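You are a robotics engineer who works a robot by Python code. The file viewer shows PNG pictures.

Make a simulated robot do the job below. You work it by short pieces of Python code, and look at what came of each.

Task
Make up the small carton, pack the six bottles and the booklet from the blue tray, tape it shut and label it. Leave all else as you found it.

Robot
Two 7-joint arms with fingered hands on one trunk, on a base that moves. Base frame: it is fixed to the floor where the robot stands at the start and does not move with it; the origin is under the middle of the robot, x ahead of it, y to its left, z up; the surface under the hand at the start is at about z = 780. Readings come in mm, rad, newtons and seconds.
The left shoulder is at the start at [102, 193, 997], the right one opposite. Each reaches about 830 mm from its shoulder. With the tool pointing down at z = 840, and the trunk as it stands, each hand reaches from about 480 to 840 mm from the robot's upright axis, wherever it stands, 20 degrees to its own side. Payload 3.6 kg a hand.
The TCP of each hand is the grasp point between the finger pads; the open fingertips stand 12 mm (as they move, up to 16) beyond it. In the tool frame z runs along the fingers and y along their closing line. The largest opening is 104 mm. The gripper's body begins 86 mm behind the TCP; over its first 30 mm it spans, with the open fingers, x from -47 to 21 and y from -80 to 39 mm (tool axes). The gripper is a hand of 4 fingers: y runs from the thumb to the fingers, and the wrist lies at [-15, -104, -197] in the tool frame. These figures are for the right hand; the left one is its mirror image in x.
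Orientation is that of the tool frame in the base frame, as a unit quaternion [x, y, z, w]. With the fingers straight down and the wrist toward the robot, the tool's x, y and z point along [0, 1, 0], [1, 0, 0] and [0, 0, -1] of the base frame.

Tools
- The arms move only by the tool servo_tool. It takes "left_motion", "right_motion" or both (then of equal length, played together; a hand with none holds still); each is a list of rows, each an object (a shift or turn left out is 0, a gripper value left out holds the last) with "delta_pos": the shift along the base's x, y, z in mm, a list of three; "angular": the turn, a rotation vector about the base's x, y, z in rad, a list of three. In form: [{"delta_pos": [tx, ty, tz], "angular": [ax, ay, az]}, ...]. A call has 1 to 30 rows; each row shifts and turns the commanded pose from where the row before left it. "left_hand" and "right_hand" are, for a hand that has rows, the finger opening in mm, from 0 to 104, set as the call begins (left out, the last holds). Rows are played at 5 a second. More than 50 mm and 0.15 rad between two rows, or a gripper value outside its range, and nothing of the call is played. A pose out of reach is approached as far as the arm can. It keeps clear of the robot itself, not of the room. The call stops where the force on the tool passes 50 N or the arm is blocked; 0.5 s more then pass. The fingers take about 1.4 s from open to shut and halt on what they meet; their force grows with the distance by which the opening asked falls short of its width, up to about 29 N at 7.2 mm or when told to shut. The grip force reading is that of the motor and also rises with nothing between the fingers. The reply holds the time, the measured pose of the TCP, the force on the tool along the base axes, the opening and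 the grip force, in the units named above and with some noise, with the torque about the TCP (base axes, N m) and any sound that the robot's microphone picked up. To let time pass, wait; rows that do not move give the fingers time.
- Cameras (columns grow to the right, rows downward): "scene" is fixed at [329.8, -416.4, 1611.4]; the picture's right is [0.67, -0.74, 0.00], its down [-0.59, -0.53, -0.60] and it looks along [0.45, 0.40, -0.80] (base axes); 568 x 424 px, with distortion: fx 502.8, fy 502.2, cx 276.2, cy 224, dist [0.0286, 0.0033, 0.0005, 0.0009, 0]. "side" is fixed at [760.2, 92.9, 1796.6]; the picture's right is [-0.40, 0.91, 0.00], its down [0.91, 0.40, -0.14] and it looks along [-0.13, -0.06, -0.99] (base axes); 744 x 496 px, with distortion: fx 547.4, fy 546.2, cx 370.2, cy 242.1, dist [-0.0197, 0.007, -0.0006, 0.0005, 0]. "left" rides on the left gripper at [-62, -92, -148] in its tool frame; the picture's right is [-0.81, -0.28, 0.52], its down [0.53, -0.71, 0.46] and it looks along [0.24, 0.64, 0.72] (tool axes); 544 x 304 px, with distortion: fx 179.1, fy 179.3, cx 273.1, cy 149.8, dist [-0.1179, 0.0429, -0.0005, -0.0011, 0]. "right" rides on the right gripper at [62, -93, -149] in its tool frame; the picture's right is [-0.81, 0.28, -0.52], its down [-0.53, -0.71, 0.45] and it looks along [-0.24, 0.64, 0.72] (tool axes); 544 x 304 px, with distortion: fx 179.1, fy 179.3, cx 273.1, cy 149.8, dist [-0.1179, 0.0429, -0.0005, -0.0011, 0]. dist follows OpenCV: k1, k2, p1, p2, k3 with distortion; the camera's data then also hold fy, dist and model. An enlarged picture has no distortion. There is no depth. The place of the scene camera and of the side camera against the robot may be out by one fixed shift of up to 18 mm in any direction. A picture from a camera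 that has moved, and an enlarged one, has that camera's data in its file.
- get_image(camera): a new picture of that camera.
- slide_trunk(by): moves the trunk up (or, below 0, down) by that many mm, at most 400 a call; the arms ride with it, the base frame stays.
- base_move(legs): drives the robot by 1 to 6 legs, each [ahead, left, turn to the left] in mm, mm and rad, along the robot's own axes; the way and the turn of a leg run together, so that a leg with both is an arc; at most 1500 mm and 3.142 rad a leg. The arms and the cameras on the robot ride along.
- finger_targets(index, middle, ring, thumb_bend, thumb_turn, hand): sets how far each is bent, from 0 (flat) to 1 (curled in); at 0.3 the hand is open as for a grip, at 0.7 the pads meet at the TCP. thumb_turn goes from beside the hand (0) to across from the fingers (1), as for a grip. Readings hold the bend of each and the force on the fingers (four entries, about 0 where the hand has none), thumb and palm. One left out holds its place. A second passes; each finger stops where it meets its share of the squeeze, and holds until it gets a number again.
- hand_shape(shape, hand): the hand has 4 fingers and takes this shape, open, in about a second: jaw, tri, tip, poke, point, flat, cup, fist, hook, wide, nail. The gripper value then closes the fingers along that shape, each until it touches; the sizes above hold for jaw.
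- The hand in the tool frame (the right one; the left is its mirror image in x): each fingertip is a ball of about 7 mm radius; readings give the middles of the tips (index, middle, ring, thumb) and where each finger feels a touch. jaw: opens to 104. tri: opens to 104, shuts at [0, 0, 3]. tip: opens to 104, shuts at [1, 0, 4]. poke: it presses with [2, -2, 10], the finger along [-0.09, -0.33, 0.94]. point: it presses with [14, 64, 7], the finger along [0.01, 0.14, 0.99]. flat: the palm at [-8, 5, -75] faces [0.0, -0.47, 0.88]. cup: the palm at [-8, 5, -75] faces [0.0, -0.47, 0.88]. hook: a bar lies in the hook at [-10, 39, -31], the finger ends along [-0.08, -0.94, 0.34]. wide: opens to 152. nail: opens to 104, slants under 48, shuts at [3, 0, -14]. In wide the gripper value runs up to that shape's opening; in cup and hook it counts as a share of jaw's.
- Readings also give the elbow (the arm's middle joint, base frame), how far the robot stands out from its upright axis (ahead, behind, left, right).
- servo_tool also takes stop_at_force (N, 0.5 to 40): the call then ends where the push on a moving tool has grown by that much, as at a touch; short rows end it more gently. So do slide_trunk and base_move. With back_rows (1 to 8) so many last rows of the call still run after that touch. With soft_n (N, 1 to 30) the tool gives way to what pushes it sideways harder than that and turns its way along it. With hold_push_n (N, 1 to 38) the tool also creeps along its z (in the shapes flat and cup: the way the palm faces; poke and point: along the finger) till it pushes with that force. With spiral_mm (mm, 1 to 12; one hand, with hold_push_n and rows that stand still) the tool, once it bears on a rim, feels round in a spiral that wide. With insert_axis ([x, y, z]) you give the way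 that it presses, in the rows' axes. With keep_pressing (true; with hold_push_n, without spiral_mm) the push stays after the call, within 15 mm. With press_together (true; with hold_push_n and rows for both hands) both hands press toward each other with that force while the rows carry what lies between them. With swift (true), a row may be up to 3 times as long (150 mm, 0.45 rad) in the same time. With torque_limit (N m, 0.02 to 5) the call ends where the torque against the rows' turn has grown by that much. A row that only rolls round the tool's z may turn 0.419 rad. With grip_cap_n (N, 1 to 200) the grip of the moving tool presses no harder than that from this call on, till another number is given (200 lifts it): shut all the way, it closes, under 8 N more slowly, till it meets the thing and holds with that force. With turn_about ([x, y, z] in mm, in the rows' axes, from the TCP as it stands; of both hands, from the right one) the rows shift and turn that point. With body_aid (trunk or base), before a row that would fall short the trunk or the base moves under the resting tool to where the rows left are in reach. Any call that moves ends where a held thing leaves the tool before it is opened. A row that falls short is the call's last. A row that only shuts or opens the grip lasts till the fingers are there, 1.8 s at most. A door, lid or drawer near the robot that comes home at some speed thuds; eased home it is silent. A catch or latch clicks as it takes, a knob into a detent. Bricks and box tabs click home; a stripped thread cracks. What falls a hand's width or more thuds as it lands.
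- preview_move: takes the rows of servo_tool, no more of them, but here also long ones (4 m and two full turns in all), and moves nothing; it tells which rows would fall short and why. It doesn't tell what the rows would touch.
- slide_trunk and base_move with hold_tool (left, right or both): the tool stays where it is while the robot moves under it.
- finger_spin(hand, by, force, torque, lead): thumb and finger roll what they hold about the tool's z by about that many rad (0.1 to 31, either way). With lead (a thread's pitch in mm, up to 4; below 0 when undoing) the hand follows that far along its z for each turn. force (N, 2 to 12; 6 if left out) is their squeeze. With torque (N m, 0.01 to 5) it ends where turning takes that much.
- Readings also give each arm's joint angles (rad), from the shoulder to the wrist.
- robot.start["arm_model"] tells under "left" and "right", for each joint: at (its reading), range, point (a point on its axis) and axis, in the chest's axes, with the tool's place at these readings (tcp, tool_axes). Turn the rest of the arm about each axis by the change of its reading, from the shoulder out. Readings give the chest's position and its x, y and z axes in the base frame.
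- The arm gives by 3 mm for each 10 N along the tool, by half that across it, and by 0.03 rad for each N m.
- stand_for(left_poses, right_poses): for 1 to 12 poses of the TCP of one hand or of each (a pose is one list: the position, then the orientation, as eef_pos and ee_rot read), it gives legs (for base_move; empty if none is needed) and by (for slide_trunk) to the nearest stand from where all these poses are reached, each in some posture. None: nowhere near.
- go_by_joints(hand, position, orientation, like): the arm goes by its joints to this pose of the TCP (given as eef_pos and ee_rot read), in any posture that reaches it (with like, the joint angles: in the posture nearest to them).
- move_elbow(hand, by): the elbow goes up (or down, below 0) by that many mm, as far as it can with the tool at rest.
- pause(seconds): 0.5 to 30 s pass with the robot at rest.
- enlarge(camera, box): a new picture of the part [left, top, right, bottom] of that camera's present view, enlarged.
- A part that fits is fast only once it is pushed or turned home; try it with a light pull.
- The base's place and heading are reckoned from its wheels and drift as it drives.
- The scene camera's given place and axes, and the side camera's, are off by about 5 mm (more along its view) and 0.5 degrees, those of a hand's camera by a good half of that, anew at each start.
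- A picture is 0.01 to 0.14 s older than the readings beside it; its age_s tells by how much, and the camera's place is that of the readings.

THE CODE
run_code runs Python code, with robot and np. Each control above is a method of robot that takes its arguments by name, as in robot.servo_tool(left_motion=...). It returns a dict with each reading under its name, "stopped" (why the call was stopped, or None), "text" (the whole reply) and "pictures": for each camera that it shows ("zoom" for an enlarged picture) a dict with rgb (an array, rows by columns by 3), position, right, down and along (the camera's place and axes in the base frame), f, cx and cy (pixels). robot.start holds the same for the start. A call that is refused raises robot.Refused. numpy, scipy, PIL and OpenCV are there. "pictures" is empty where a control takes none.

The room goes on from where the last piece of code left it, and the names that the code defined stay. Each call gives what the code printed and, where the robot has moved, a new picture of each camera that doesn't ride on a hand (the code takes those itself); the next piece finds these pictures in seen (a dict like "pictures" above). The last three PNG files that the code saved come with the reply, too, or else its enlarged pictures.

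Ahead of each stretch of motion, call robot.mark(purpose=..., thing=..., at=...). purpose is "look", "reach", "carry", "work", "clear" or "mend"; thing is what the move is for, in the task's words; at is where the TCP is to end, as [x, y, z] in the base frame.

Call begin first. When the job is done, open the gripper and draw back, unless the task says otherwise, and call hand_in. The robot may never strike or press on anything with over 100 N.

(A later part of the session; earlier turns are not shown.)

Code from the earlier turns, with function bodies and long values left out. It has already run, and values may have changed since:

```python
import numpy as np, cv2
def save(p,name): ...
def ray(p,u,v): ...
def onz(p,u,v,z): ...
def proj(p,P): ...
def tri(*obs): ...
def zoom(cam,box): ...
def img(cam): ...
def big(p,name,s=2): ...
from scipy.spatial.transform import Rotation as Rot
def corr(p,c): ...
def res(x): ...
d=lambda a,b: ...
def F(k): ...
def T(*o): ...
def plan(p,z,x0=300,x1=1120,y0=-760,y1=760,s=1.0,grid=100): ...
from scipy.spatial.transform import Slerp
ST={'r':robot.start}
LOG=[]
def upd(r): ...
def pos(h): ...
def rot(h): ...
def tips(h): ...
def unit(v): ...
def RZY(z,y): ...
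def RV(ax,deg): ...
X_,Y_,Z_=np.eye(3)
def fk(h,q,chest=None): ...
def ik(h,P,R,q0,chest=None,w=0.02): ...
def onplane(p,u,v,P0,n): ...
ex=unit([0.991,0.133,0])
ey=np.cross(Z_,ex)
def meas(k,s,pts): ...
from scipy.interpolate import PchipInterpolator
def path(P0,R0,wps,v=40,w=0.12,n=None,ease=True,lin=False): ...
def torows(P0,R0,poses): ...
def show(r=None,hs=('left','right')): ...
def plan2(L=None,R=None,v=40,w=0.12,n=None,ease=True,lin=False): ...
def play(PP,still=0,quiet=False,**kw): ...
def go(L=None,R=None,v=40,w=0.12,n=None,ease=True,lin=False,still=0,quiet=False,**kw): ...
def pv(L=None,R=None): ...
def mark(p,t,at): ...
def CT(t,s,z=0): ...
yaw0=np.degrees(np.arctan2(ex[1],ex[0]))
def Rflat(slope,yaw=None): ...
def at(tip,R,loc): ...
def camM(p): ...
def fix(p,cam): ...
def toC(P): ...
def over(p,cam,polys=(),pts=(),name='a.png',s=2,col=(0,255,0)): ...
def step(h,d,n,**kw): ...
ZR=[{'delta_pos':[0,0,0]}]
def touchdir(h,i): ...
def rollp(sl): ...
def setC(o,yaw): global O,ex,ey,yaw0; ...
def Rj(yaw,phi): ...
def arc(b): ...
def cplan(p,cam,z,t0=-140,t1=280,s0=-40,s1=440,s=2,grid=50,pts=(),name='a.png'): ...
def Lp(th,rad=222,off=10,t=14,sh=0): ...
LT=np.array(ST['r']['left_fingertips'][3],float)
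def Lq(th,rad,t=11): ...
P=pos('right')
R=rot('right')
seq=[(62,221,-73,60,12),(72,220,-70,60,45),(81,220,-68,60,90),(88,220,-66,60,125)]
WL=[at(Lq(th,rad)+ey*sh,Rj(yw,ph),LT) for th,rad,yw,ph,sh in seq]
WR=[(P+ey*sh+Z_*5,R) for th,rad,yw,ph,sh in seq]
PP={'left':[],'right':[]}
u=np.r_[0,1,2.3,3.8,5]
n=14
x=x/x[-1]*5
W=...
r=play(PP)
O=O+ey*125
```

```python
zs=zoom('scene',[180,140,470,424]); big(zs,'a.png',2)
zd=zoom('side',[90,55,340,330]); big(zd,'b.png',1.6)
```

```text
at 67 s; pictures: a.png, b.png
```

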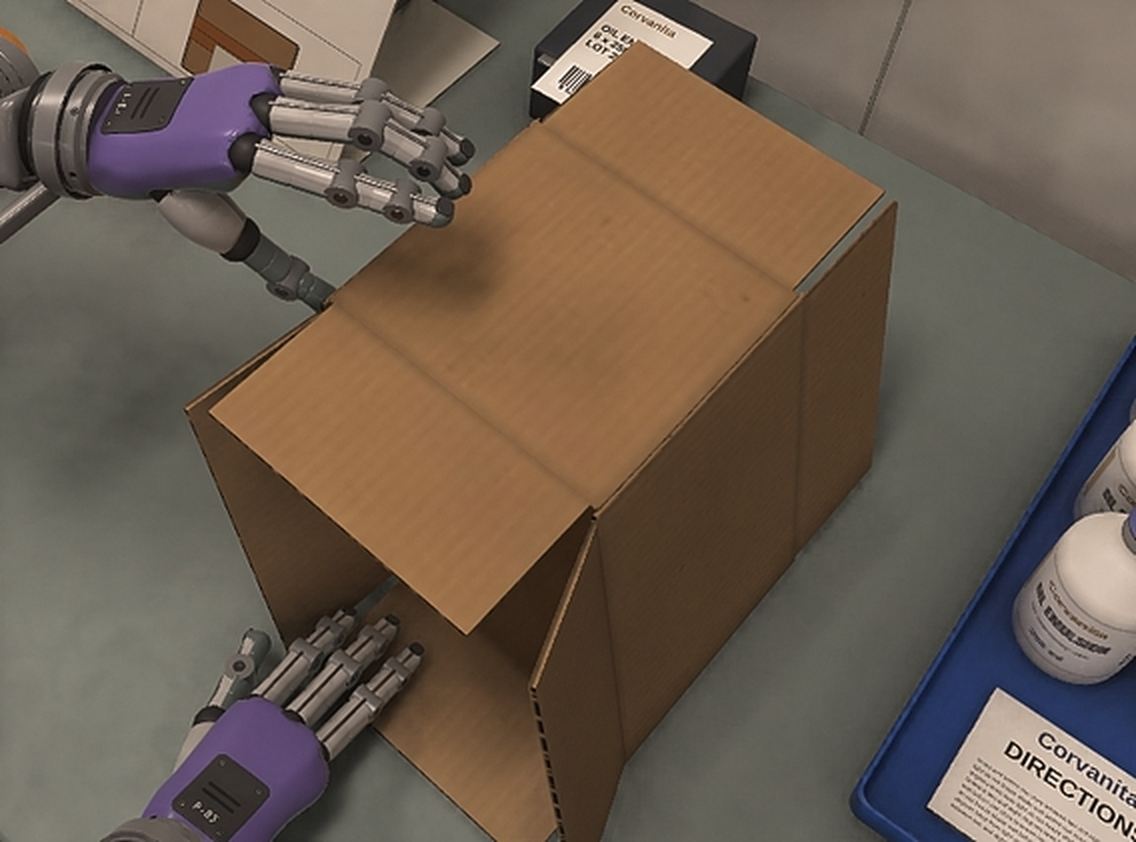

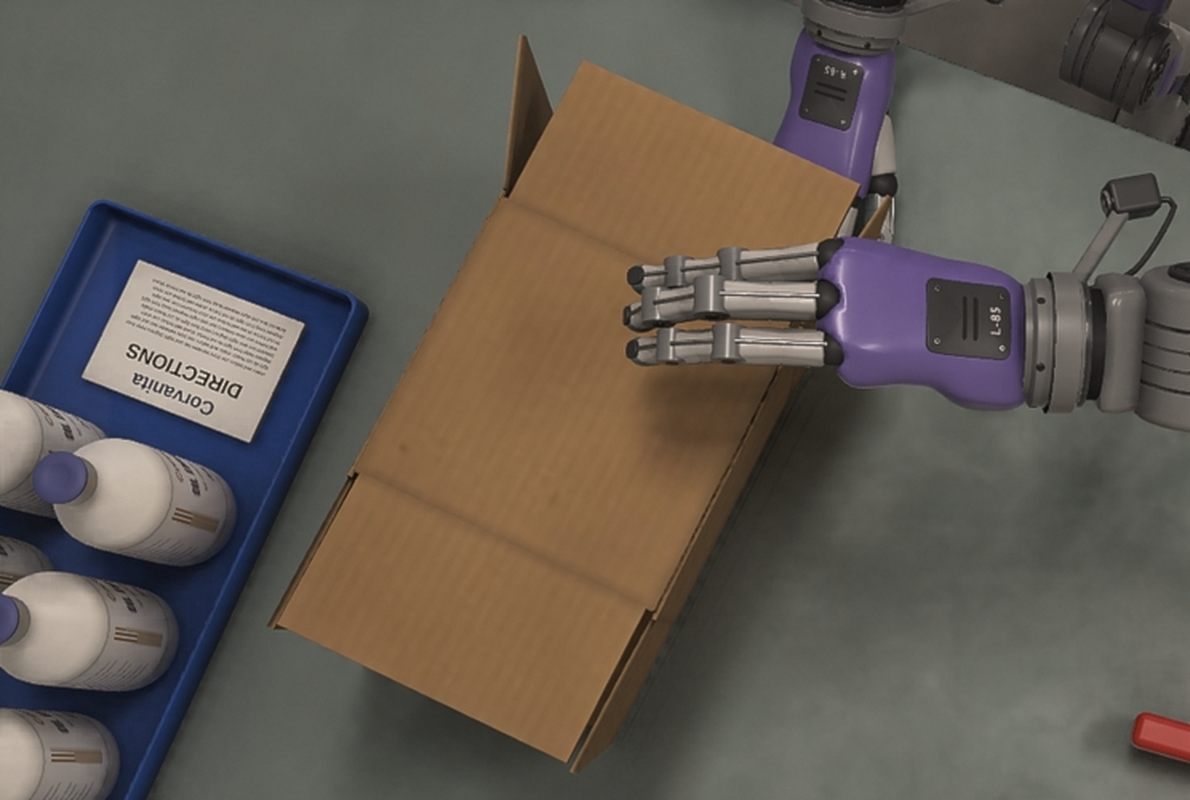

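```python
d_=fix(zd,'side');s_=fix(zs,'scene')
def T2(a,b,sd=1.6,ss=2): 
    X,e=tri((d_,a[0]/sd,a[1]/sd),(s_,b[0]/ss,b[1]/ss)); return X,e
for n,a,b in[('Tnear',(503,195),(596,516)),('Tfar',(350,474),(803,293)),('Tend',(268,627),(896,202)),('Lfar',(652,611),(541,122)),('Lsflap',(584,60),(467,633))]:
    X,e=T2(a,b); print(n,X,e)
for n,b in[('Rnear',(624,763)),('Rfar',(795,559)),('Rend',(870,467))]: print(n,onz(s_,b[0]/2,b[1]/2,781))
print(tips('right'),tips('left'))
```

```text
Tnear [ 608.8 -277.7 1010.6] [0.4, 0.4]
Tfar [ 768.6 -280.5 1014.6] [0.4, 0.4]
Tend [ 852.3 -283.9 1010.4] [0.1, 0.1]
Lfar [ 769.9 -115.3 1014.5] [1.2, 1.2]
Lsflap [ 528.5 -271.  1013.9] [1.1, 1.1]
Rnear [ 607.8 -325.7  781. ]
Rfar [ 773.1 -328.8  781. ]
Rend [ 856.8 -329.4  781. ]
[[ 564.  -159.9  791.6]
 [ 576.2 -177.6  786.9]
 [ 571.1 -202.4  794.4]
 [ 517.4 -134.7  802.1]] [[ 637.8 -157.  1103.7]
 [ 654.6 -152.2 1103.8]
 [ 667.9 -142.1 1106.4]
 [ 619.7 -101.5 1004.7]]
at 67 s; pictures: none, as the robot has not moved
```

```python
LT=np.array(ST['r']['left_fingertips'][3],float)
def Lb(th,rad): a=np.radians(th); return np.array([620,-164+rad*np.cos(a),782+rad*np.sin(a)])
W=[at(Lb(th,rad),Rj(yw,ph),LT) for th,rad,yw,ph in[(84,227,-64,60),(96,224,-61,58),(108,222,-58,56),(120,221,-56,55)]]
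mark('work','carton',W[-1][0])
r=go(L=W,v=18,w=0.08,still=2); show(r,('right',)); print(tips('left')[3],touchdir('left',3),tips('right'))
zs=zoom('scene',[180,140,520,424]); big(zs,'a.png',1.5)
```

```text
t 71.0 stopped: None
l pos [ 637.5 -297.6 1019.9] F [0.2 1.9 0.4] T [0.13, 0.01, -0.03] gap 92.7 grip 0.0 ff [0.0, 0.1, 0.0, 0.1, 1.8, 0.0]
   left_mean force [0.03, 1.76, 0.33]
   left_touch [None, None, None, [-4.1, -62.2, 7.5]]
   right_mean force [-1.44, -7.54, 13.81]
   right_touch [[18.2, 87.6, -39.2], [-10.7, 105.9, -17.4], None, None]
t 71.0 stopped: None
r pos [ 478.3 -177.   741.7] F [-1.1 -7.2 13.5] T [0.42, -1.41, -0.53] gap 95.9 grip 0.0 ff [5.9, 14.2, 0.1, 0.1, 0.1, 0.0]
   left_mean force [0.03, 1.76, 0.33]
   left_touch [None, None, None, [-4.1, -62.2, 7.5]]
   right_mean force [-1.44, -7.54, 13.81]
   right_touch [[18.2, 87.6, -39.2], [-10.7, 105.9, -17.4], None, None]
[ 620.1 -271.1  973. ] [-2.3  4.4 -8.6] [[ 562.7 -154.7  788.9]
 [ 577.2 -177.   789.7]
 [ 570.9 -199.   793.6]
 [ 516.3 -132.1  801.8]]
at 71 s; pictures: scene, side, a.png
```

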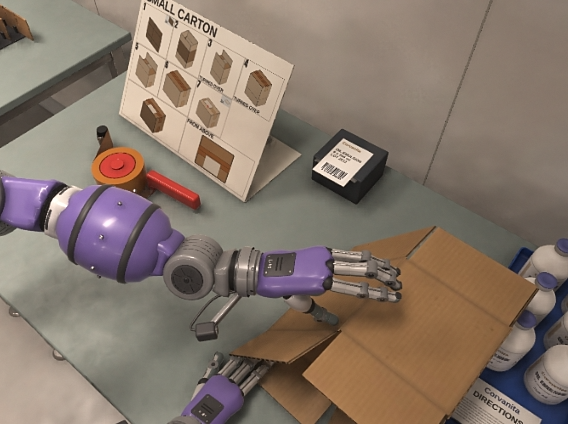

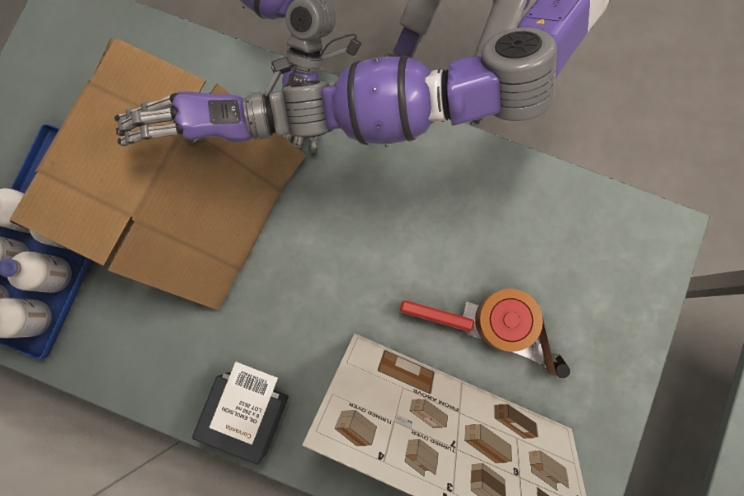

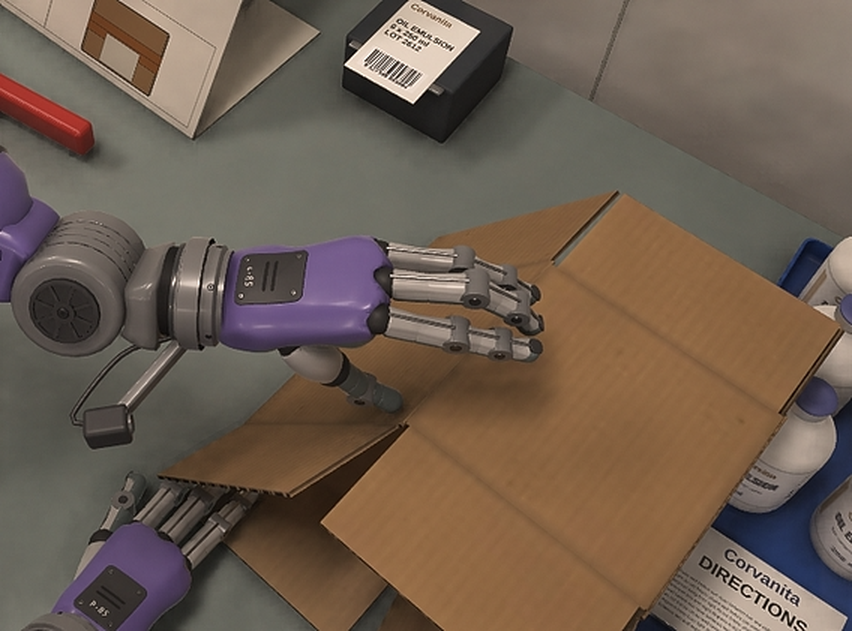

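```python
LT=np.array([0.7,-59.0,2.0])
W=[at(Lb(th,rad),Rj(yw,ph),LT) for th,rad,yw,ph in[(106,220,-58,56),(92,218,-60,58),(78,214,-60,58)]]
mark('clear','carton',W[-1][0])
r=go(L=W,v=22,w=0.08,still=2); show(r,('right',)); print(tips('left')[3],touchdir('left',3),tips('right'))
zs=zoom('scene',[180,140,470,424]); big(zs,'a.png',2)
zd=zoom('side',[90,55,340,330]); big(zd,'b.png',1.6)
```

```text
t 75.0 stopped: None
l pos [ 635.  -148.8 1043.7] F [0.7 0.7 0.1] T [0.02, 0.0, 0.02] gap 95.1 grip 0.0 ff [0.0, 0.0, 0.0, 0.0, 0.8, 0.0]
   left_mean force [-0.08, 0.86, 0.09]
   left_touch [None, None, None, [-3.6, -52.2, 6.1]]
   right_mean force [0.82, -6.2, 15.48]
   right_touch [[16.3, 104.8, -26.1], [-9.5, 104.4, -13.8], None, None]
   left off by [ 0.8 -3.3  1.3] 0.7 deg
t 75.0 stopped: None
r pos [ 480.9 -177.4  742.5] F [ 2.4 -6.  16.6] T [0.35, -1.52, -0.55] gap 0.1 grip 0.2 ff [4.3, 14.9, 0.0, 0.1, 0.1, 0.0]
   left_mean force [-0.08, 0.86, 0.09]
   left_touch [None, None, None, [-3.6, -52.2, 6.1]]
   right_mean force [0.82, -6.2, 15.48]
   right_touch [[16.3, 104.8, -26.1], [-9.5, 104.4, -13.8], None, None]
[ 620.  -125.1  994.9] [-0.2  6.2  1.3] [[ 567.1 -156.   793.5]
 [ 578.3 -176.8  787.1]
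 [ 573.4 -199.6  794.6]
 [ 518.9 -132.6  802.6]]
at 76 s; pictures: scene, side, a.png, b.png
```

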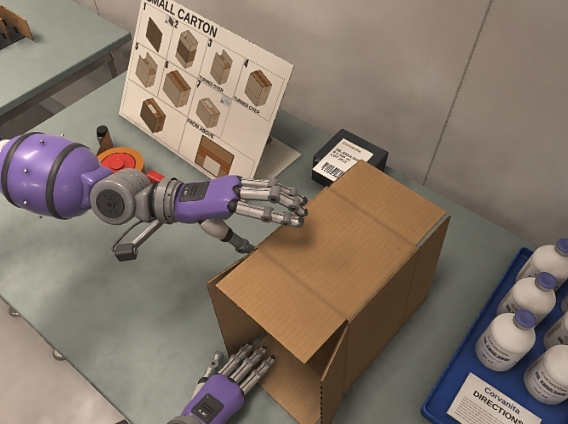

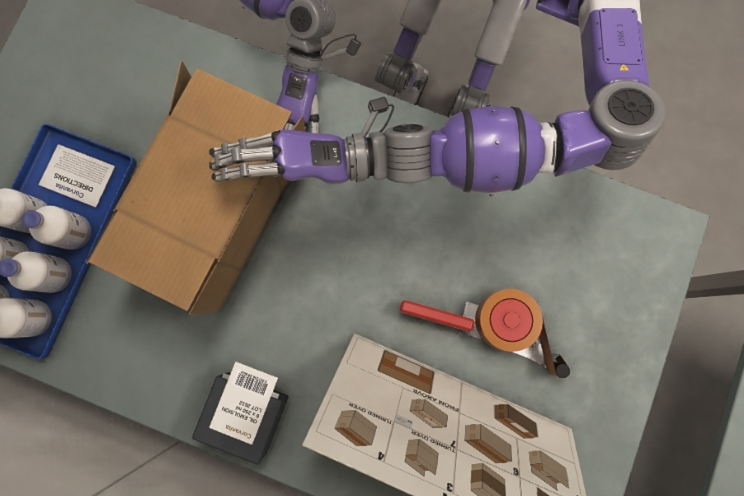

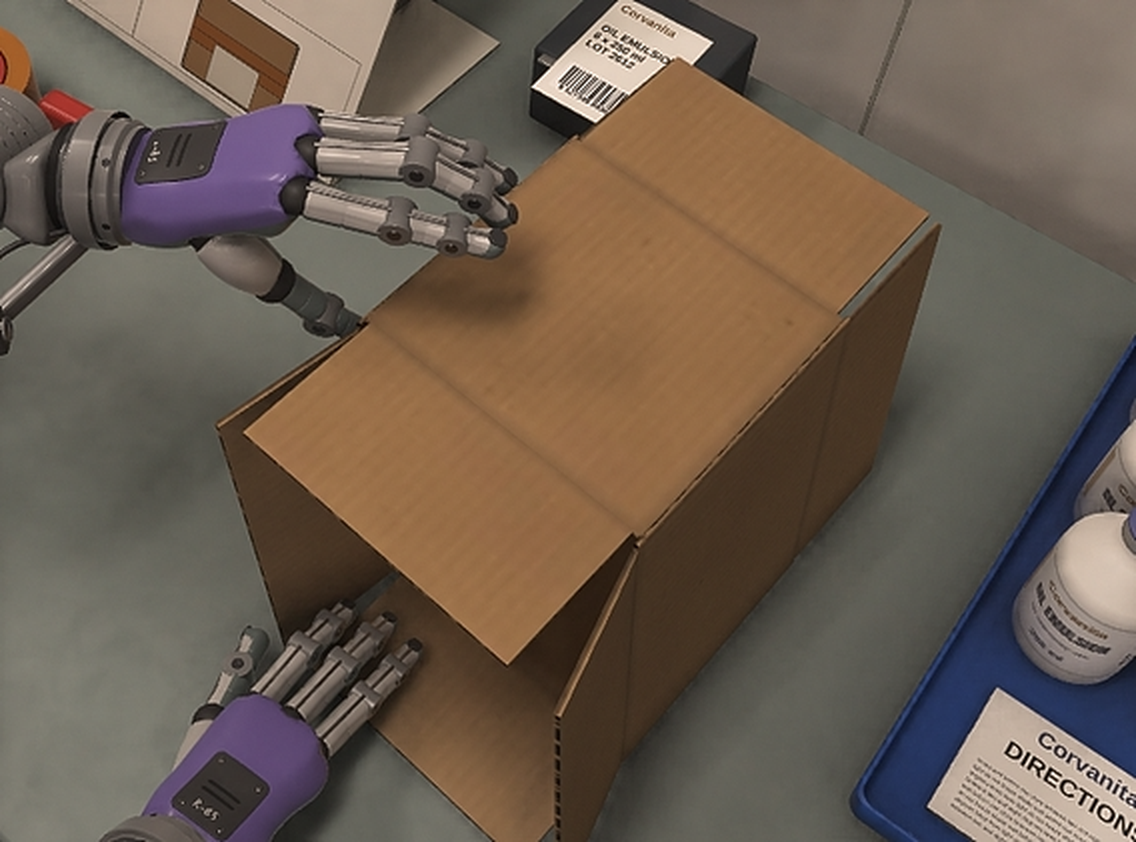

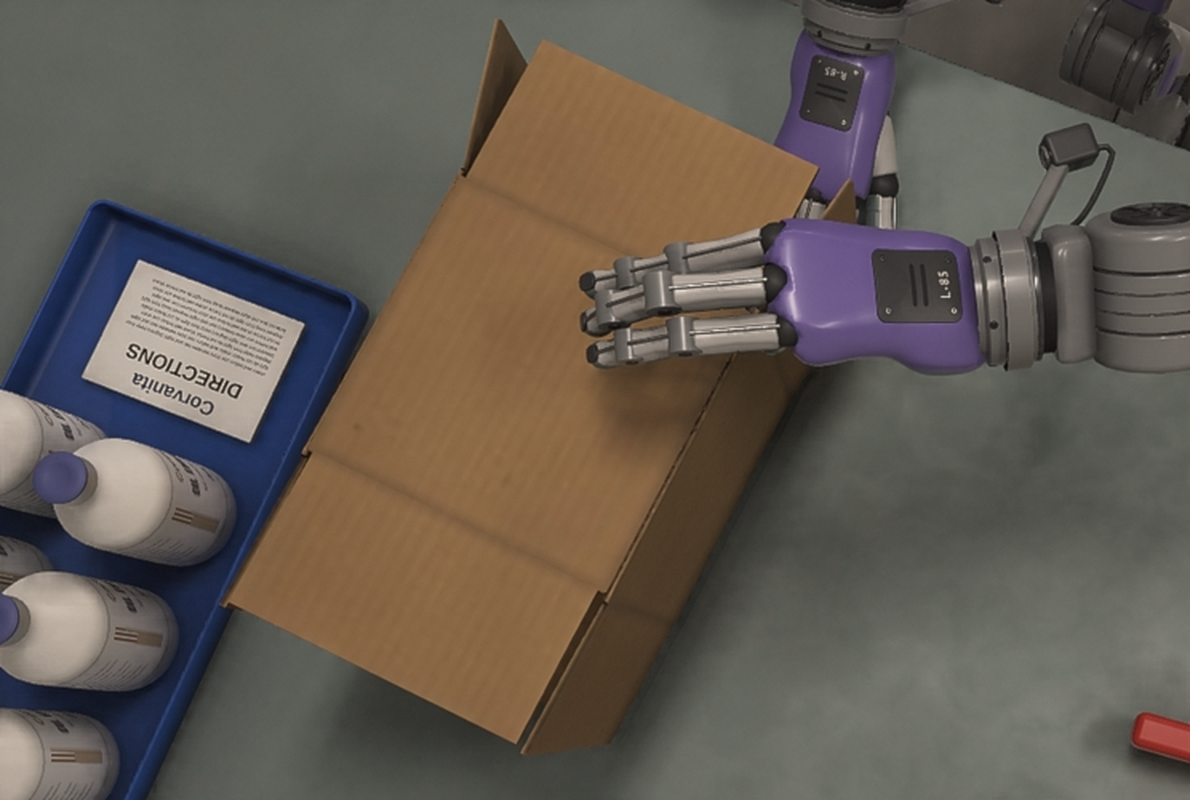

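```python
setC((607,-164+236),-1.0)   # s=236 is the left bottom edge B
MT=np.array([-9.9,105.8,-20.1])
Rr=Rflat(16)
# commanded pose of the right lies about 18 mm under the measured one: lift by that much more
P=pos('right')
WR=[(P+[0,-6,24],rot('right')),(at(CT(-27,326,17),Rr,MT)[0]+[2,0,15],Rr)]
WL=[at(Lb(70,214),Rj(-60,58),LT),at(Lb(60,214),Rj(-62,58),LT)]
mark('mend','carton',at(CT(-27,326,17),Rr,MT)[0])
r=go(L=WL,R=WR,v=16,still=1); print([toC(p) for p in tips('right')],(rot('right')*Rr.inv()).as_rotvec()*57.3, tips('left')[3])
zs=zoom('scene',[150,140,470,424]); big(zs,'a.png',2)
zd=zoom('side',[90,55,340,330]); big(zd,'b.png',1.6)
```

```text
t 79.1 stopped: None
l pos [ 631.2  -81.1 1017.7] F [-0.6  0.9  0.4] T [0.02, 0.0, 0.02] gap 103.5 grip 0.1 ff [0.0, 0.0, 0.0, 0.0, 0.4, 0.0]
r pos [ 473.  -241.1  760. ] F [-0.2  0.3 -0.5] T [-0.02, -0.02, 0.01] gap 96.2 grip 0.0 ff [0.0, 0.0, 0.1, 0.1, 0.0, 0.0]
   left_touch [None, None, None, [-3.2, -54.5, 5.0]]
   left off by [-2.1  2.3 -0.7] 0.2 deg
   right off by [ -4.2   0.7 -10.3] 3.6 deg
[array([-37. , 300.8,  19.5]), array([-25.7, 323.8,  14.6]), array([-33.5, 346.1,  22.4]), array([-80.1, 273.9,  34.7])] [-0.3  3.4  1.1] [617.2 -54.8 966.5]
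at 79 s; pictures: scene, side, a.png, b.png
```

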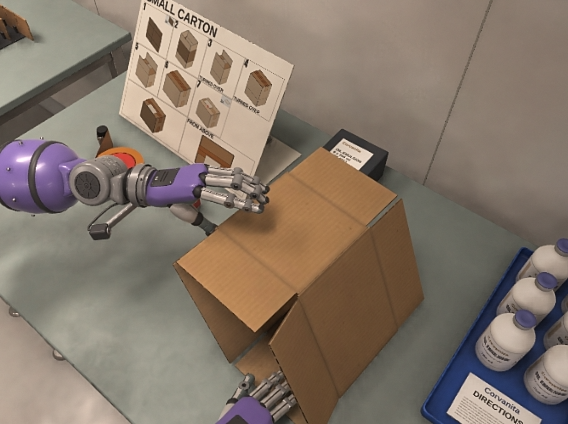

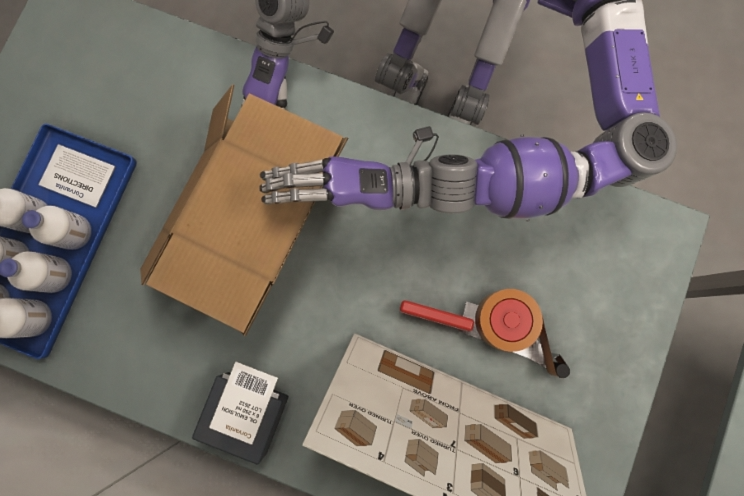

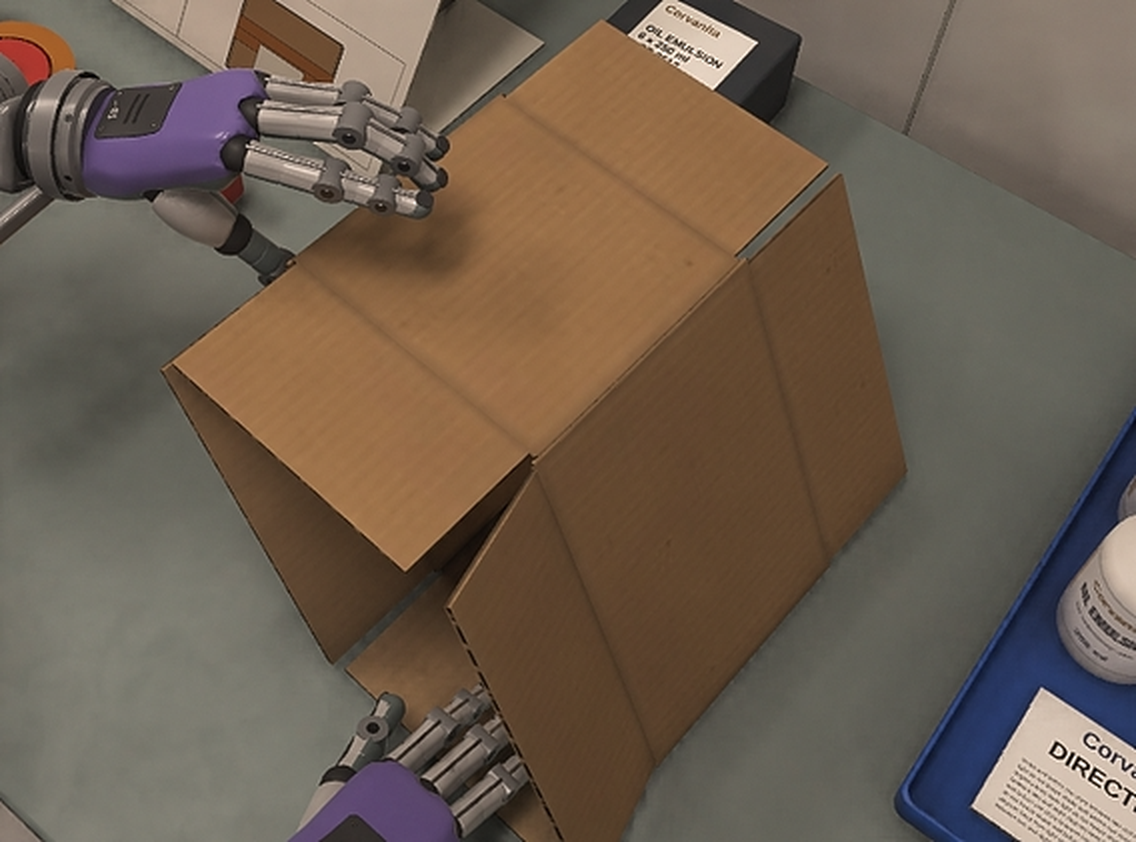

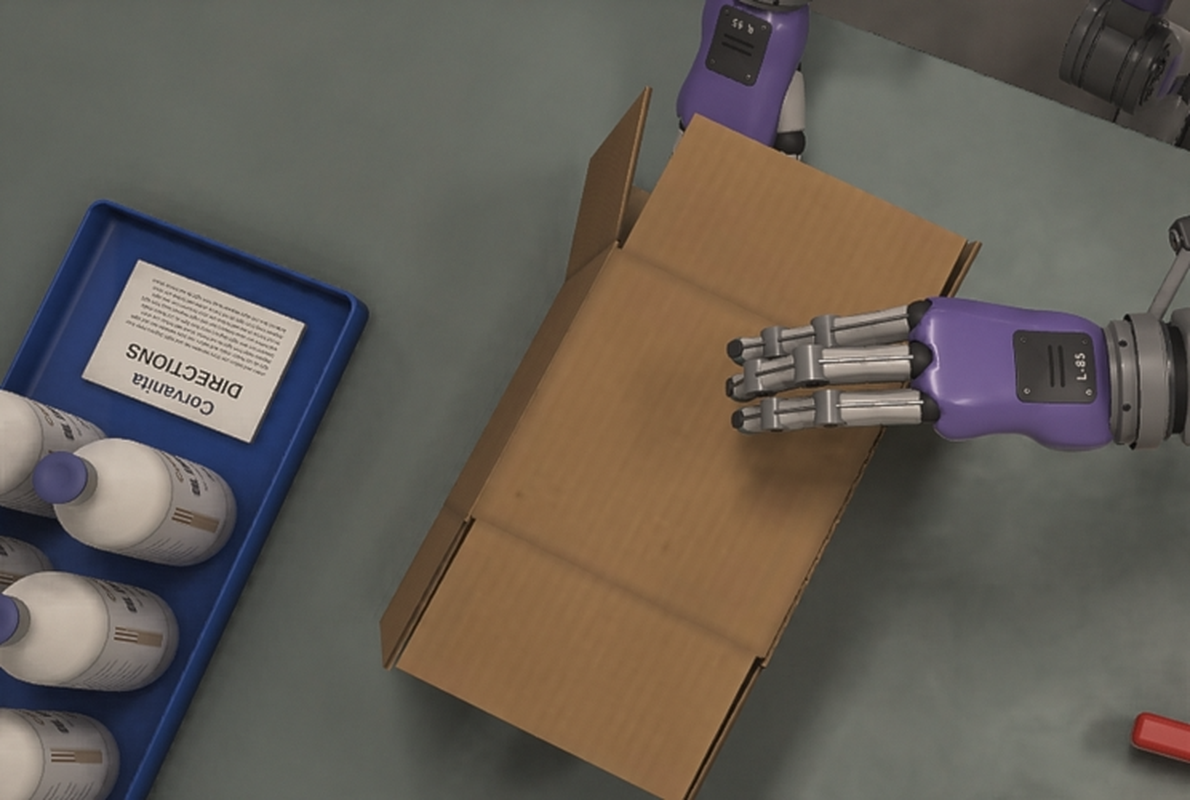

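```python
s_=fix(zs,'scene'); d_=fix(zd,'side')
print([onz(s_,u/2,v/2,781) for u,v in[(655,765),(829,563),(907,472),(332,664)]], T2((617,243),(536,464)))
P=pos('right');R=rot('right'); PLn=pos('left');RLn=rot('left')
mark('carry','carton',P+[0,125,-8])
r=go(R=[(P+[0,0,-17],RV(Y_,-3)*R)],v=7,still=1); print([toC(p) for p in tips('right')])
n=12; x=np.cumsum(np.r_[0.4,np.ones(n-2),0.4]); x/=x[-1]
P=pos('right');R=rot('right')
r=play({'right':[(P+a*np.array([0,128,0]),RV(Z_,3*a)*R) for a in x],'left':[(PLn+np.array([0,128*a+14*min(1,4*a),-8*min(1,4*a)]),RLn) for a in x]})
print(tips('right'),tips('left')[3])
zs=zoom('scene',[100,110,440,424]); big(zs,'a.png',2)
zd=zoom('side',[160,75,420,370]); big(zd,'b.png',1.6)
```

```text
[array([ 601.8, -320.7,  781. ]), array([ 766.6, -325.4,  781. ]), array([ 850.6, -327.6,  781. ]), array([ 524.9, -147.9,  781. ])] (array([ 605.2, -220.7,  993.6]), [1.0, 1.0])
t 80.5 stopped: None
r pos [ 472.7 -239.5  744.5] F [-0.6  0.5  4.4] T [-0.02, -0.41, -0.04] gap 96.2 grip 0.2 ff [0.6, 3.4, 0.0, 0.1, 0.0, 0.0]
   right_touch [[13.1, 94.9, -19.5], [-11.0, 107.1, -16.6], None, None]
[array([-40.1, 299.2,   9.9]), array([-27.9, 322.4,   7.8]), array([-36.8, 344.4,  13. ]), array([-84.1, 272.2,  22.2])]
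t 83.4 stopped: None
r pos [ 471.3 -111.8  745.3] F [-0.6 -2.1  5.7] T [0.05, -0.55, -0.17] gap 0.1 grip 0.1 ff [0.2, 5.3, 0.1, 0.0, 0.1, 0.0]
l pos [ 634.    60.8 1008.3] F [-0.2  0.4  0.5] T [0.0, 0.0, -0.03] gap 103.5 grip 0.1 ff [0.0, 0.1, 0.1, 0.0, 0.0, 0.0]
   right_touch [None, [-9.3, 106.3, -15.1], None, None]
   left off by [ 2.8 -0.1 -1.4] 0.4 deg
[[ 558.7  -94.8  790. ]
 [ 571.7 -116.2  788.3]
 [ 563.9 -139.7  794.3]
 [ 514.5  -69.   803.3]] [620.2  87.1 957. ]
at 83 s; pictures: scene, side, a.png, b.png
```

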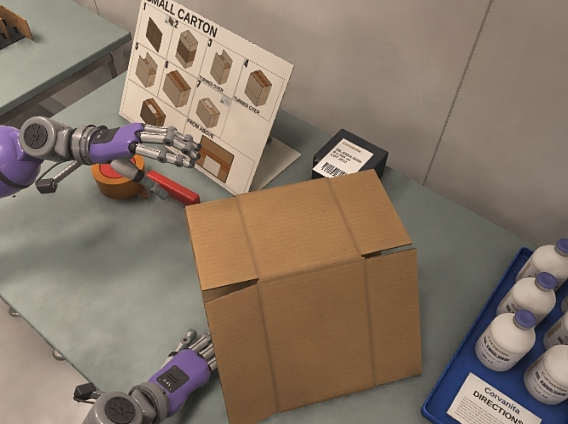

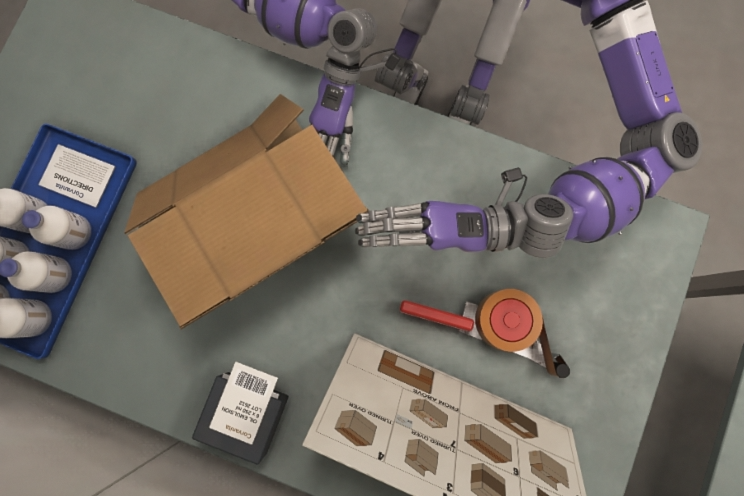

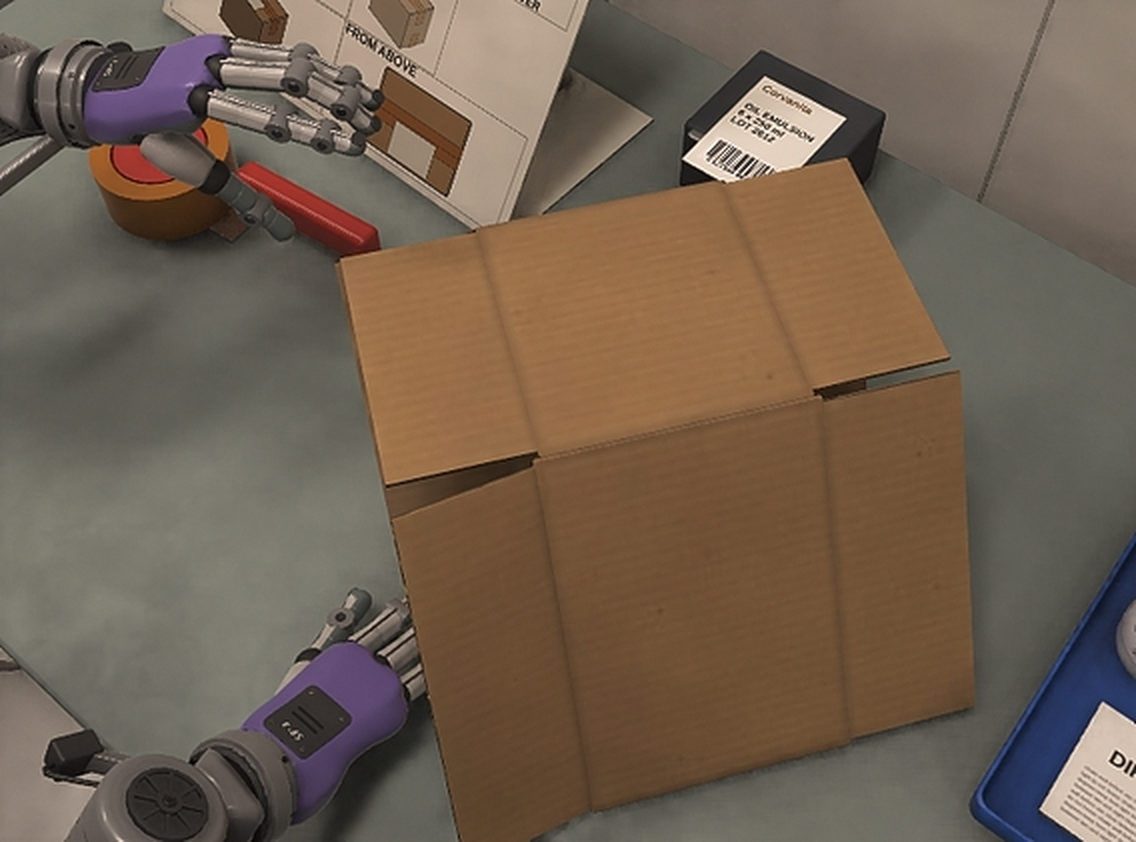

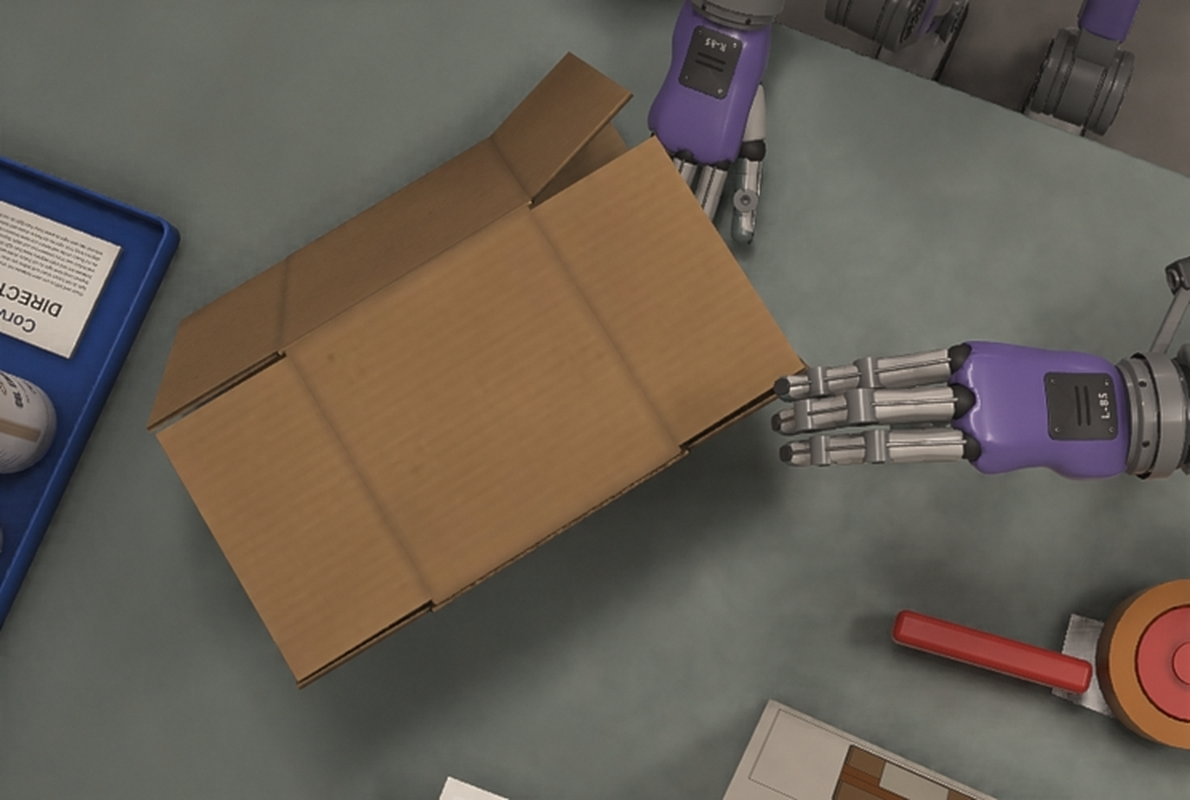

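```python
s_=fix(zs,'scene'); d_=fix(zd,'side')
Rn,Rf,Re=[onz(s_,u/2,v/2,781) for u,v in[(591,810),(851,743),(973,708)]]; print(Rn,Rf,Re)
Tn=T2((531,204),(538,459));Tf=T2((282,355),(819,397));Ln=T2((684,452),(478,229));Lf=T2((433,607),(724,181)); print(Tn,Tf,Ln,Lf)
a=Re-Rn; yw=np.degrees(np.arctan2(a[1],a[0])); a=Lf[0]-Ln[0]; print(yw,np.degrees(np.arctan2(a[1],a[0])))
setC((0,0),yw); setC(Rn+ey*401,yw)
print([toC(p) for p in(Tn[0],Tf[0],Ln[0],Lf[0])]); print([toC(p) for p in tips('right')],toC(tips('left')[3]))
print('tray corner',toC([668,-430,805]),'bottle',toC([838,-470,890]))
big(img('right'),'b.png',1.8)
```

```text
[ 519.7 -262.   781. ] [ 656.1 -354.8  781. ] [ 725. -399.  781.]
(array([ 592.3, -156.9,  979.2]), [1.2, 1.2]) (array([ 725.9, -246.1,  978. ]), [0.5, 0.5]) (array([686. , -19.9, 979.2]), [1.6, 1.6]) (array([ 817. , -108. ,  979.5]), [0.4, 0.4])
-33.71601377536374 -33.90467812048543
[array([  2. , 273.3, 199.2]), array([162.6, 273.3, 198. ]), array([  3.9, 107.3, 199.2]), array([161.8, 107.8, 199.5])]
[array([-60.4, 240.3,  10. ]), array([-37.7, 250.9,   8.3]), array([-31.1, 274.7,  14.3]), array([-111.5,  243.3,   23.3])] [-110.2   54.8  177. ]
tray corner [216.6 458.4  25. ] bottle [380.2 397.3 110. ]
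at 83 s; pictures: b.png
```

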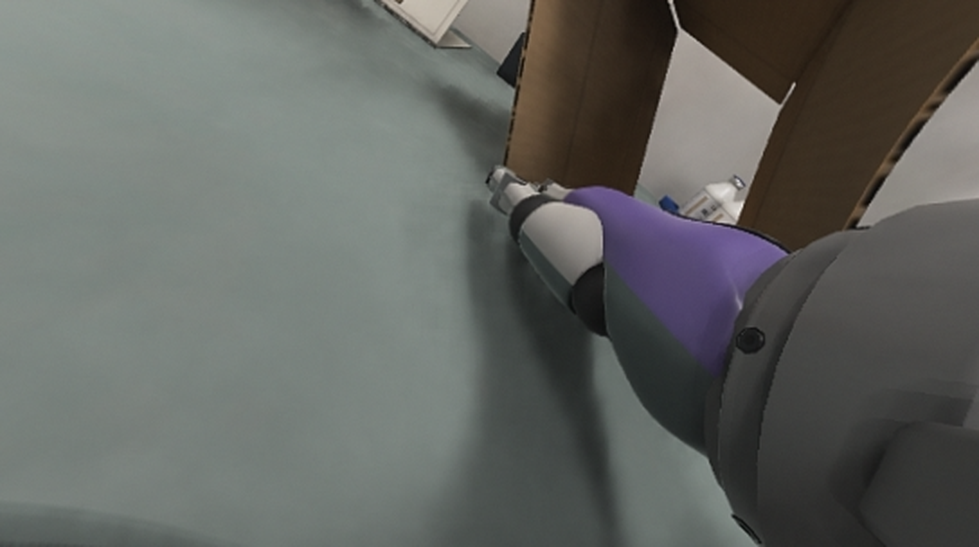

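```python
P=pos('right');R=rot('right'); d=ex*10-ey*50
def Lc(th,rad=218,t=25): a=np.radians(th); return CT(t,236-rad*np.cos(a),2+rad*np.sin(a))
mark('mend','carton',P+d)
r=go(L=[at(Lc(46,222,-40),Rj(-68,58),LT),at(Lc(50),Rj(-75,58),LT)],R=[(P+d*0.15+Z_*13,R),(P+d*0.85+Z_*13,R),(P+d+Z_*4,R)],v=22)
r=upd(robot.servo_tool(right_motion=[{'delta_pos':[0,0,-5]}]*2+ZR*4,hold_push_n=18,keep_pressing=True)); show(r)
print([toC(p) for p in tips('right')],toC(tips('left')[3]))
```

```text
t 84.6 stopped: None
l pos [660.   16.9 997.1] F [ 0.4  0.5 -0.6] T [0.02, 0.02, 0.0] gap 103.5 grip 0.0 ff [0.0, 0.1, 0.0, 0.0, 0.0, 0.1]
r pos [ 471.5 -117.7  755.7] F [-0.3  0.5 -0.4] T [0.0, -0.05, 0.01] gap 0.1 grip 0.2 ff [0.0, 0.4, 0.0, 0.1, 0.0, 0.1]
   left off by [-56.8  67.7  -3. ] 9.2 deg
   right off by [19.6 41.2  6.4] 1.3 deg
t 86.3 stopped: None
l pos [659.9  17.1 997. ] F [-0.4 -0.3  0.5] T [-0.02, 0.01, -0.02] gap 103.5 grip 0.2 ff [0.1, 0.1, 0.0, 0.0, 0.0, 0.0]
r pos [ 467.5 -117.9  735.7] F [ 4.   0.2 17.2] T [-0.05, -1.36, 0.0] gap 0.1 grip 0.0 ff [5.8, 7.5, 3.3, 0.1, 0.1, 0.0]
   left_mean force [-0.05, -0.09, 0.21]
   right_mean force [0.14, -0.17, 12.66]
   right_touch [[11.2, 97.7, -23.4], [-10.2, 109.1, -19.9], [-32.9, 98.7, -22.6], None]
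[array([-60. , 247.5,   8. ]), array([-36.9, 258.4,   7.4]), array([-31.6, 282.6,   8.2]), array([-113.2,  251.7,   15.3])] [-63.6  75.3 165.8]
at 86 s; pictures: scene, side
```

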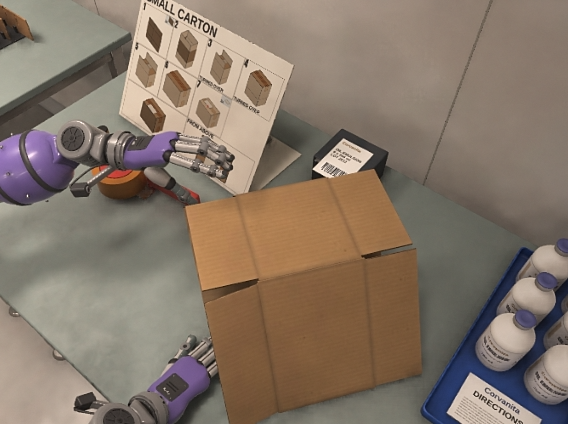

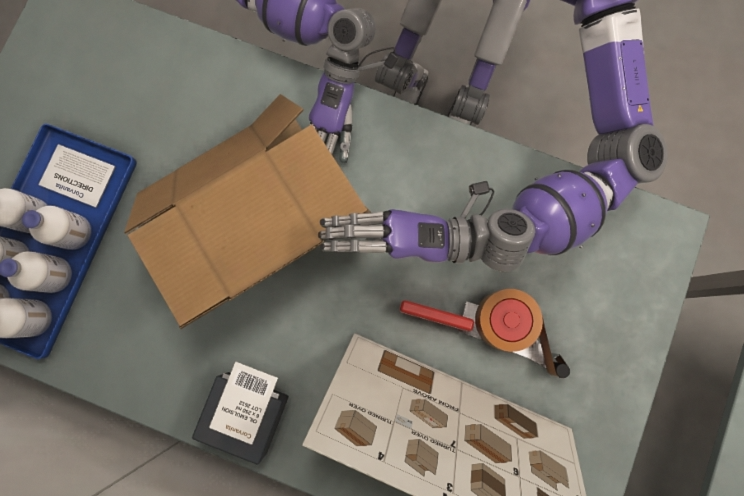

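```python
print(LOG[-2]['text'])
```

```text
t: 84.6
left_eef_pos: [660.0, 16.9, 997.1]
left_ee_rot: [0.856, 0.184, 0.101, 0.473]
left_contact_force: [0.4, 0.5, -0.6]
left_wrist_torque: [0.02, 0.02, 0.0]
left_finger_gap: 103.5
left_grasp_force: 0.0
left_shape: jaw
left_bend: [0.3, 0.3, 0.3, 0.3, 0.97]
left_finger forces: [0.0, 0.1, 0.0, 0.0, 0.0, 0.1]
left_fingertips: [[-6.2, 58.4, 1.9], [11.0, 59.7, 4.1], [27.3, 60.1, -0.4], [-0.1, -59.2, 2.1]]
left_joint angles: [1.883, 0.681, -0.941, 1.487, 2.358, -0.548, -1.0]
left_elbow: [349.0, 372.1, 921.4]
right_eef_pos: [471.5, -117.7, 755.7]
right_ee_rot: [0.683, 0.724, 0.071, 0.071]
right_contact_force: [-0.3, 0.5, -0.4]
right_wrist_torque: [0.0, -0.05, 0.01]
right_finger_gap: 0.1
right_grasp_force: 0.2
right_shape: flat
right_bend: [0.0, 0.03, 0.0, 0.7, 0.0]
right_finger forces: [0.0, 0.4, 0.0, 0.1, 0.0, 0.1]
right_fingertips: [[12.3, 95.8, -24.4], [-9.9, 102.5, -14.9], [-32.8, 99.6, -27.6], [40.2, 56.9, -47.0]]
right_joint angles: [1.731, 0.918, -1.34, 2.512, 0.401, -1.599, 1.403]
right_elbow: [291.0, -422.9, 894.7]
right hand out of reach, approached as far as the arm can: row 3 (row 3: joint 4 at its end (1 is at the shoulder); short by 9.0 mm and 0.0 rad)
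left joints allow a turn about the tool's z of: [2.094, -0.873]
right joints allow a turn about the tool's z of: [1.222, -4.538]
trunk travel left (down, up): [-222.0, 314.0]
robot x, y, heading: [0.2, -2.6, 0.002]
stands out: [708.0, 295.0, 449.0, 491.0]
chest position: [86.9, 0.7, 1006.9]
chest axes: [[0.7855, 0.0, -0.6189], [0.0, 1.0, -0.0001], [0.6189, 0.0001, 0.7855]]
at 86 s; pictures: none, as the robot has not moved
```

```python
class Short(Exception): pass
def play(PP,still=0,quiet=False,check=True,**kw):
    rows={h:torows(pos(h),rot(h),p)+[{'delta_pos':[0,0,0]}]*still for h,p in PP.items()}; n=len(next(iter(rows.values())))
    k=int(np.ceil(n/30)); m=int(np.ceil(n/k))
    if check and 'body_aid' not in kw:
        idx=np.unique(np.round(np.linspace(0,n-still-1,min(30,n-still))).astype(int))
        t=robot.preview_move(**{h+'_motion':torows(pos(h),rot(h),[p[i] for i in idx]) for h,p in PP.items()})['text']
        if 'every row is in reach' not in t: print(t); raise Short('preview')
    for i in range(0,n,m):
        r=upd(robot.servo_tool(**{h+'_motion':x[i:i+m] for h,x in rows.items()},**kw))
        sh=[l for l in r['text'].split('\n') if 'out of reach' in l or 'short' in l]
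        if r['stopped'] or sh: break
    if not quiet or sh: show(r,tuple(PP))
    for h,p in PP.items():
        e=np.linalg.norm(pos(h)-p[-1][0]); a=np.degrees((rot(h)*p[-1][1].inv()).magnitude())
        if (e>3 or a>1.5) and not quiet: print('  ',h,'off by',(pos(h)-p[-1][0]).round(1),round(a,1),'deg')
    if sh: print(sh); raise Short('short')
    return r
Rr=Rflat(16,-23); up=Z_*9
tp=tips('right')[1]
WR=[(pos('right')+[4,0,28],rot('right')),at(CT(-27,290,24)+up,Rflat(16,-14),MT),at(CT(-24,315,17)+up,Rr,MT)]
mark('mend','carton',at(CT(-24,315,9),Rr,MT)[0])
r=go(L=[at(Lc(50),Rj(-75,58),LT)],R=WR,v=22)
print([toC(p) for p in tips('right')],toC(tips('left')[3]))
```

```text
t 88.2 stopped: None
l pos [716.2 -52.9 999.4] F [ 0.9  0.7 -0.4] T [0.03, 0.02, -0.01] gap 103.5 grip 0.1 ff [0.0, 0.0, 0.0, 0.0, 0.0, 0.0]
r pos [ 456.3 -127.2  755. ] F [-0.5  1.   1.5] T [-0.13, -0.15, 0.11] gap 0.1 grip 0.1 ff [0.1, 1.4, 0.4, 0.0, 0.0, 0.0]
   right_touch [None, [-12.1, 103.7, -12.1], [-32.4, 94.0, -14.3], None]
   right off by [-3.6  2.1 -9.3] 2.7 deg
[array([-39.6, 294.5,  14.5]), array([-26.9, 315.7,   9.9]), array([-32.2, 338.4,  10.6]), array([-87.6, 275.2,  30.5])] [ 25.3  98.7 167.9]
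at 88 s; pictures: scene, side
```

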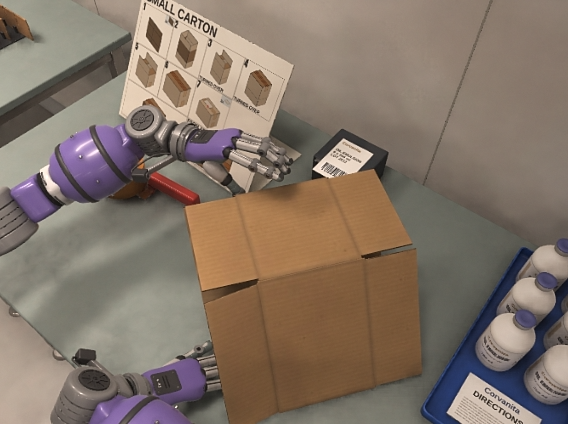

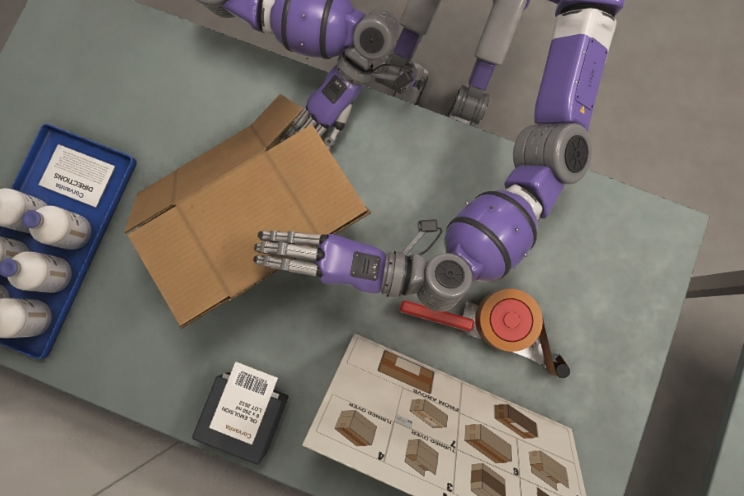

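```python
q=np.array(ST['r']['right_joint angles']); print(q.round(2).tolist(),ST['r']['right_elbow'])
p,r_,pts=fk('right',q); print([toC(x) for x in pts[[1,3,5]]])
S,E,Wr=pts[1],pts[3],pts[5]; ax=unit(Wr-S)
for d in(-60,-40,-20,0,20,40,60):
    E2=S+RV(ax,d).apply(E-S)
    m=min(np.linalg.norm(E2+a*(Wr-E2)-CT(-80,399-236*np.cos(np.radians(th))*b,236*np.sin(np.radians(th))*b)) for a in np.linspace(0,1,20) for th in range(90,150,6) for b in(0.3,0.6,1))
    print(d,E2,round(m))
```

```text
[1.93, 0.72, -1.54, 2.47, 0.55, -2.02, 1.92] [343.2, -378.7, 919.7]
[array([-385.7,  574.6,  216.1]), array([-82.4, 594.3, 139.9]), array([-257. ,  363.8,  152.9])]
-60 [ 358.2 -259.2 1164.5] 120
-40 [ 368.8 -323.6 1096.3] 76
-20 [ 363.9 -364.6 1011.3] 35
0 [ 343.9 -377.1  919.9] 5
20 [ 311.3 -359.6  833. ] 77
40 [ 270.1 -314.4  761.1] 132
60 [ 225.1 -246.7  712.9] 175
at 88 s; pictures: none, as the robot has not moved
```

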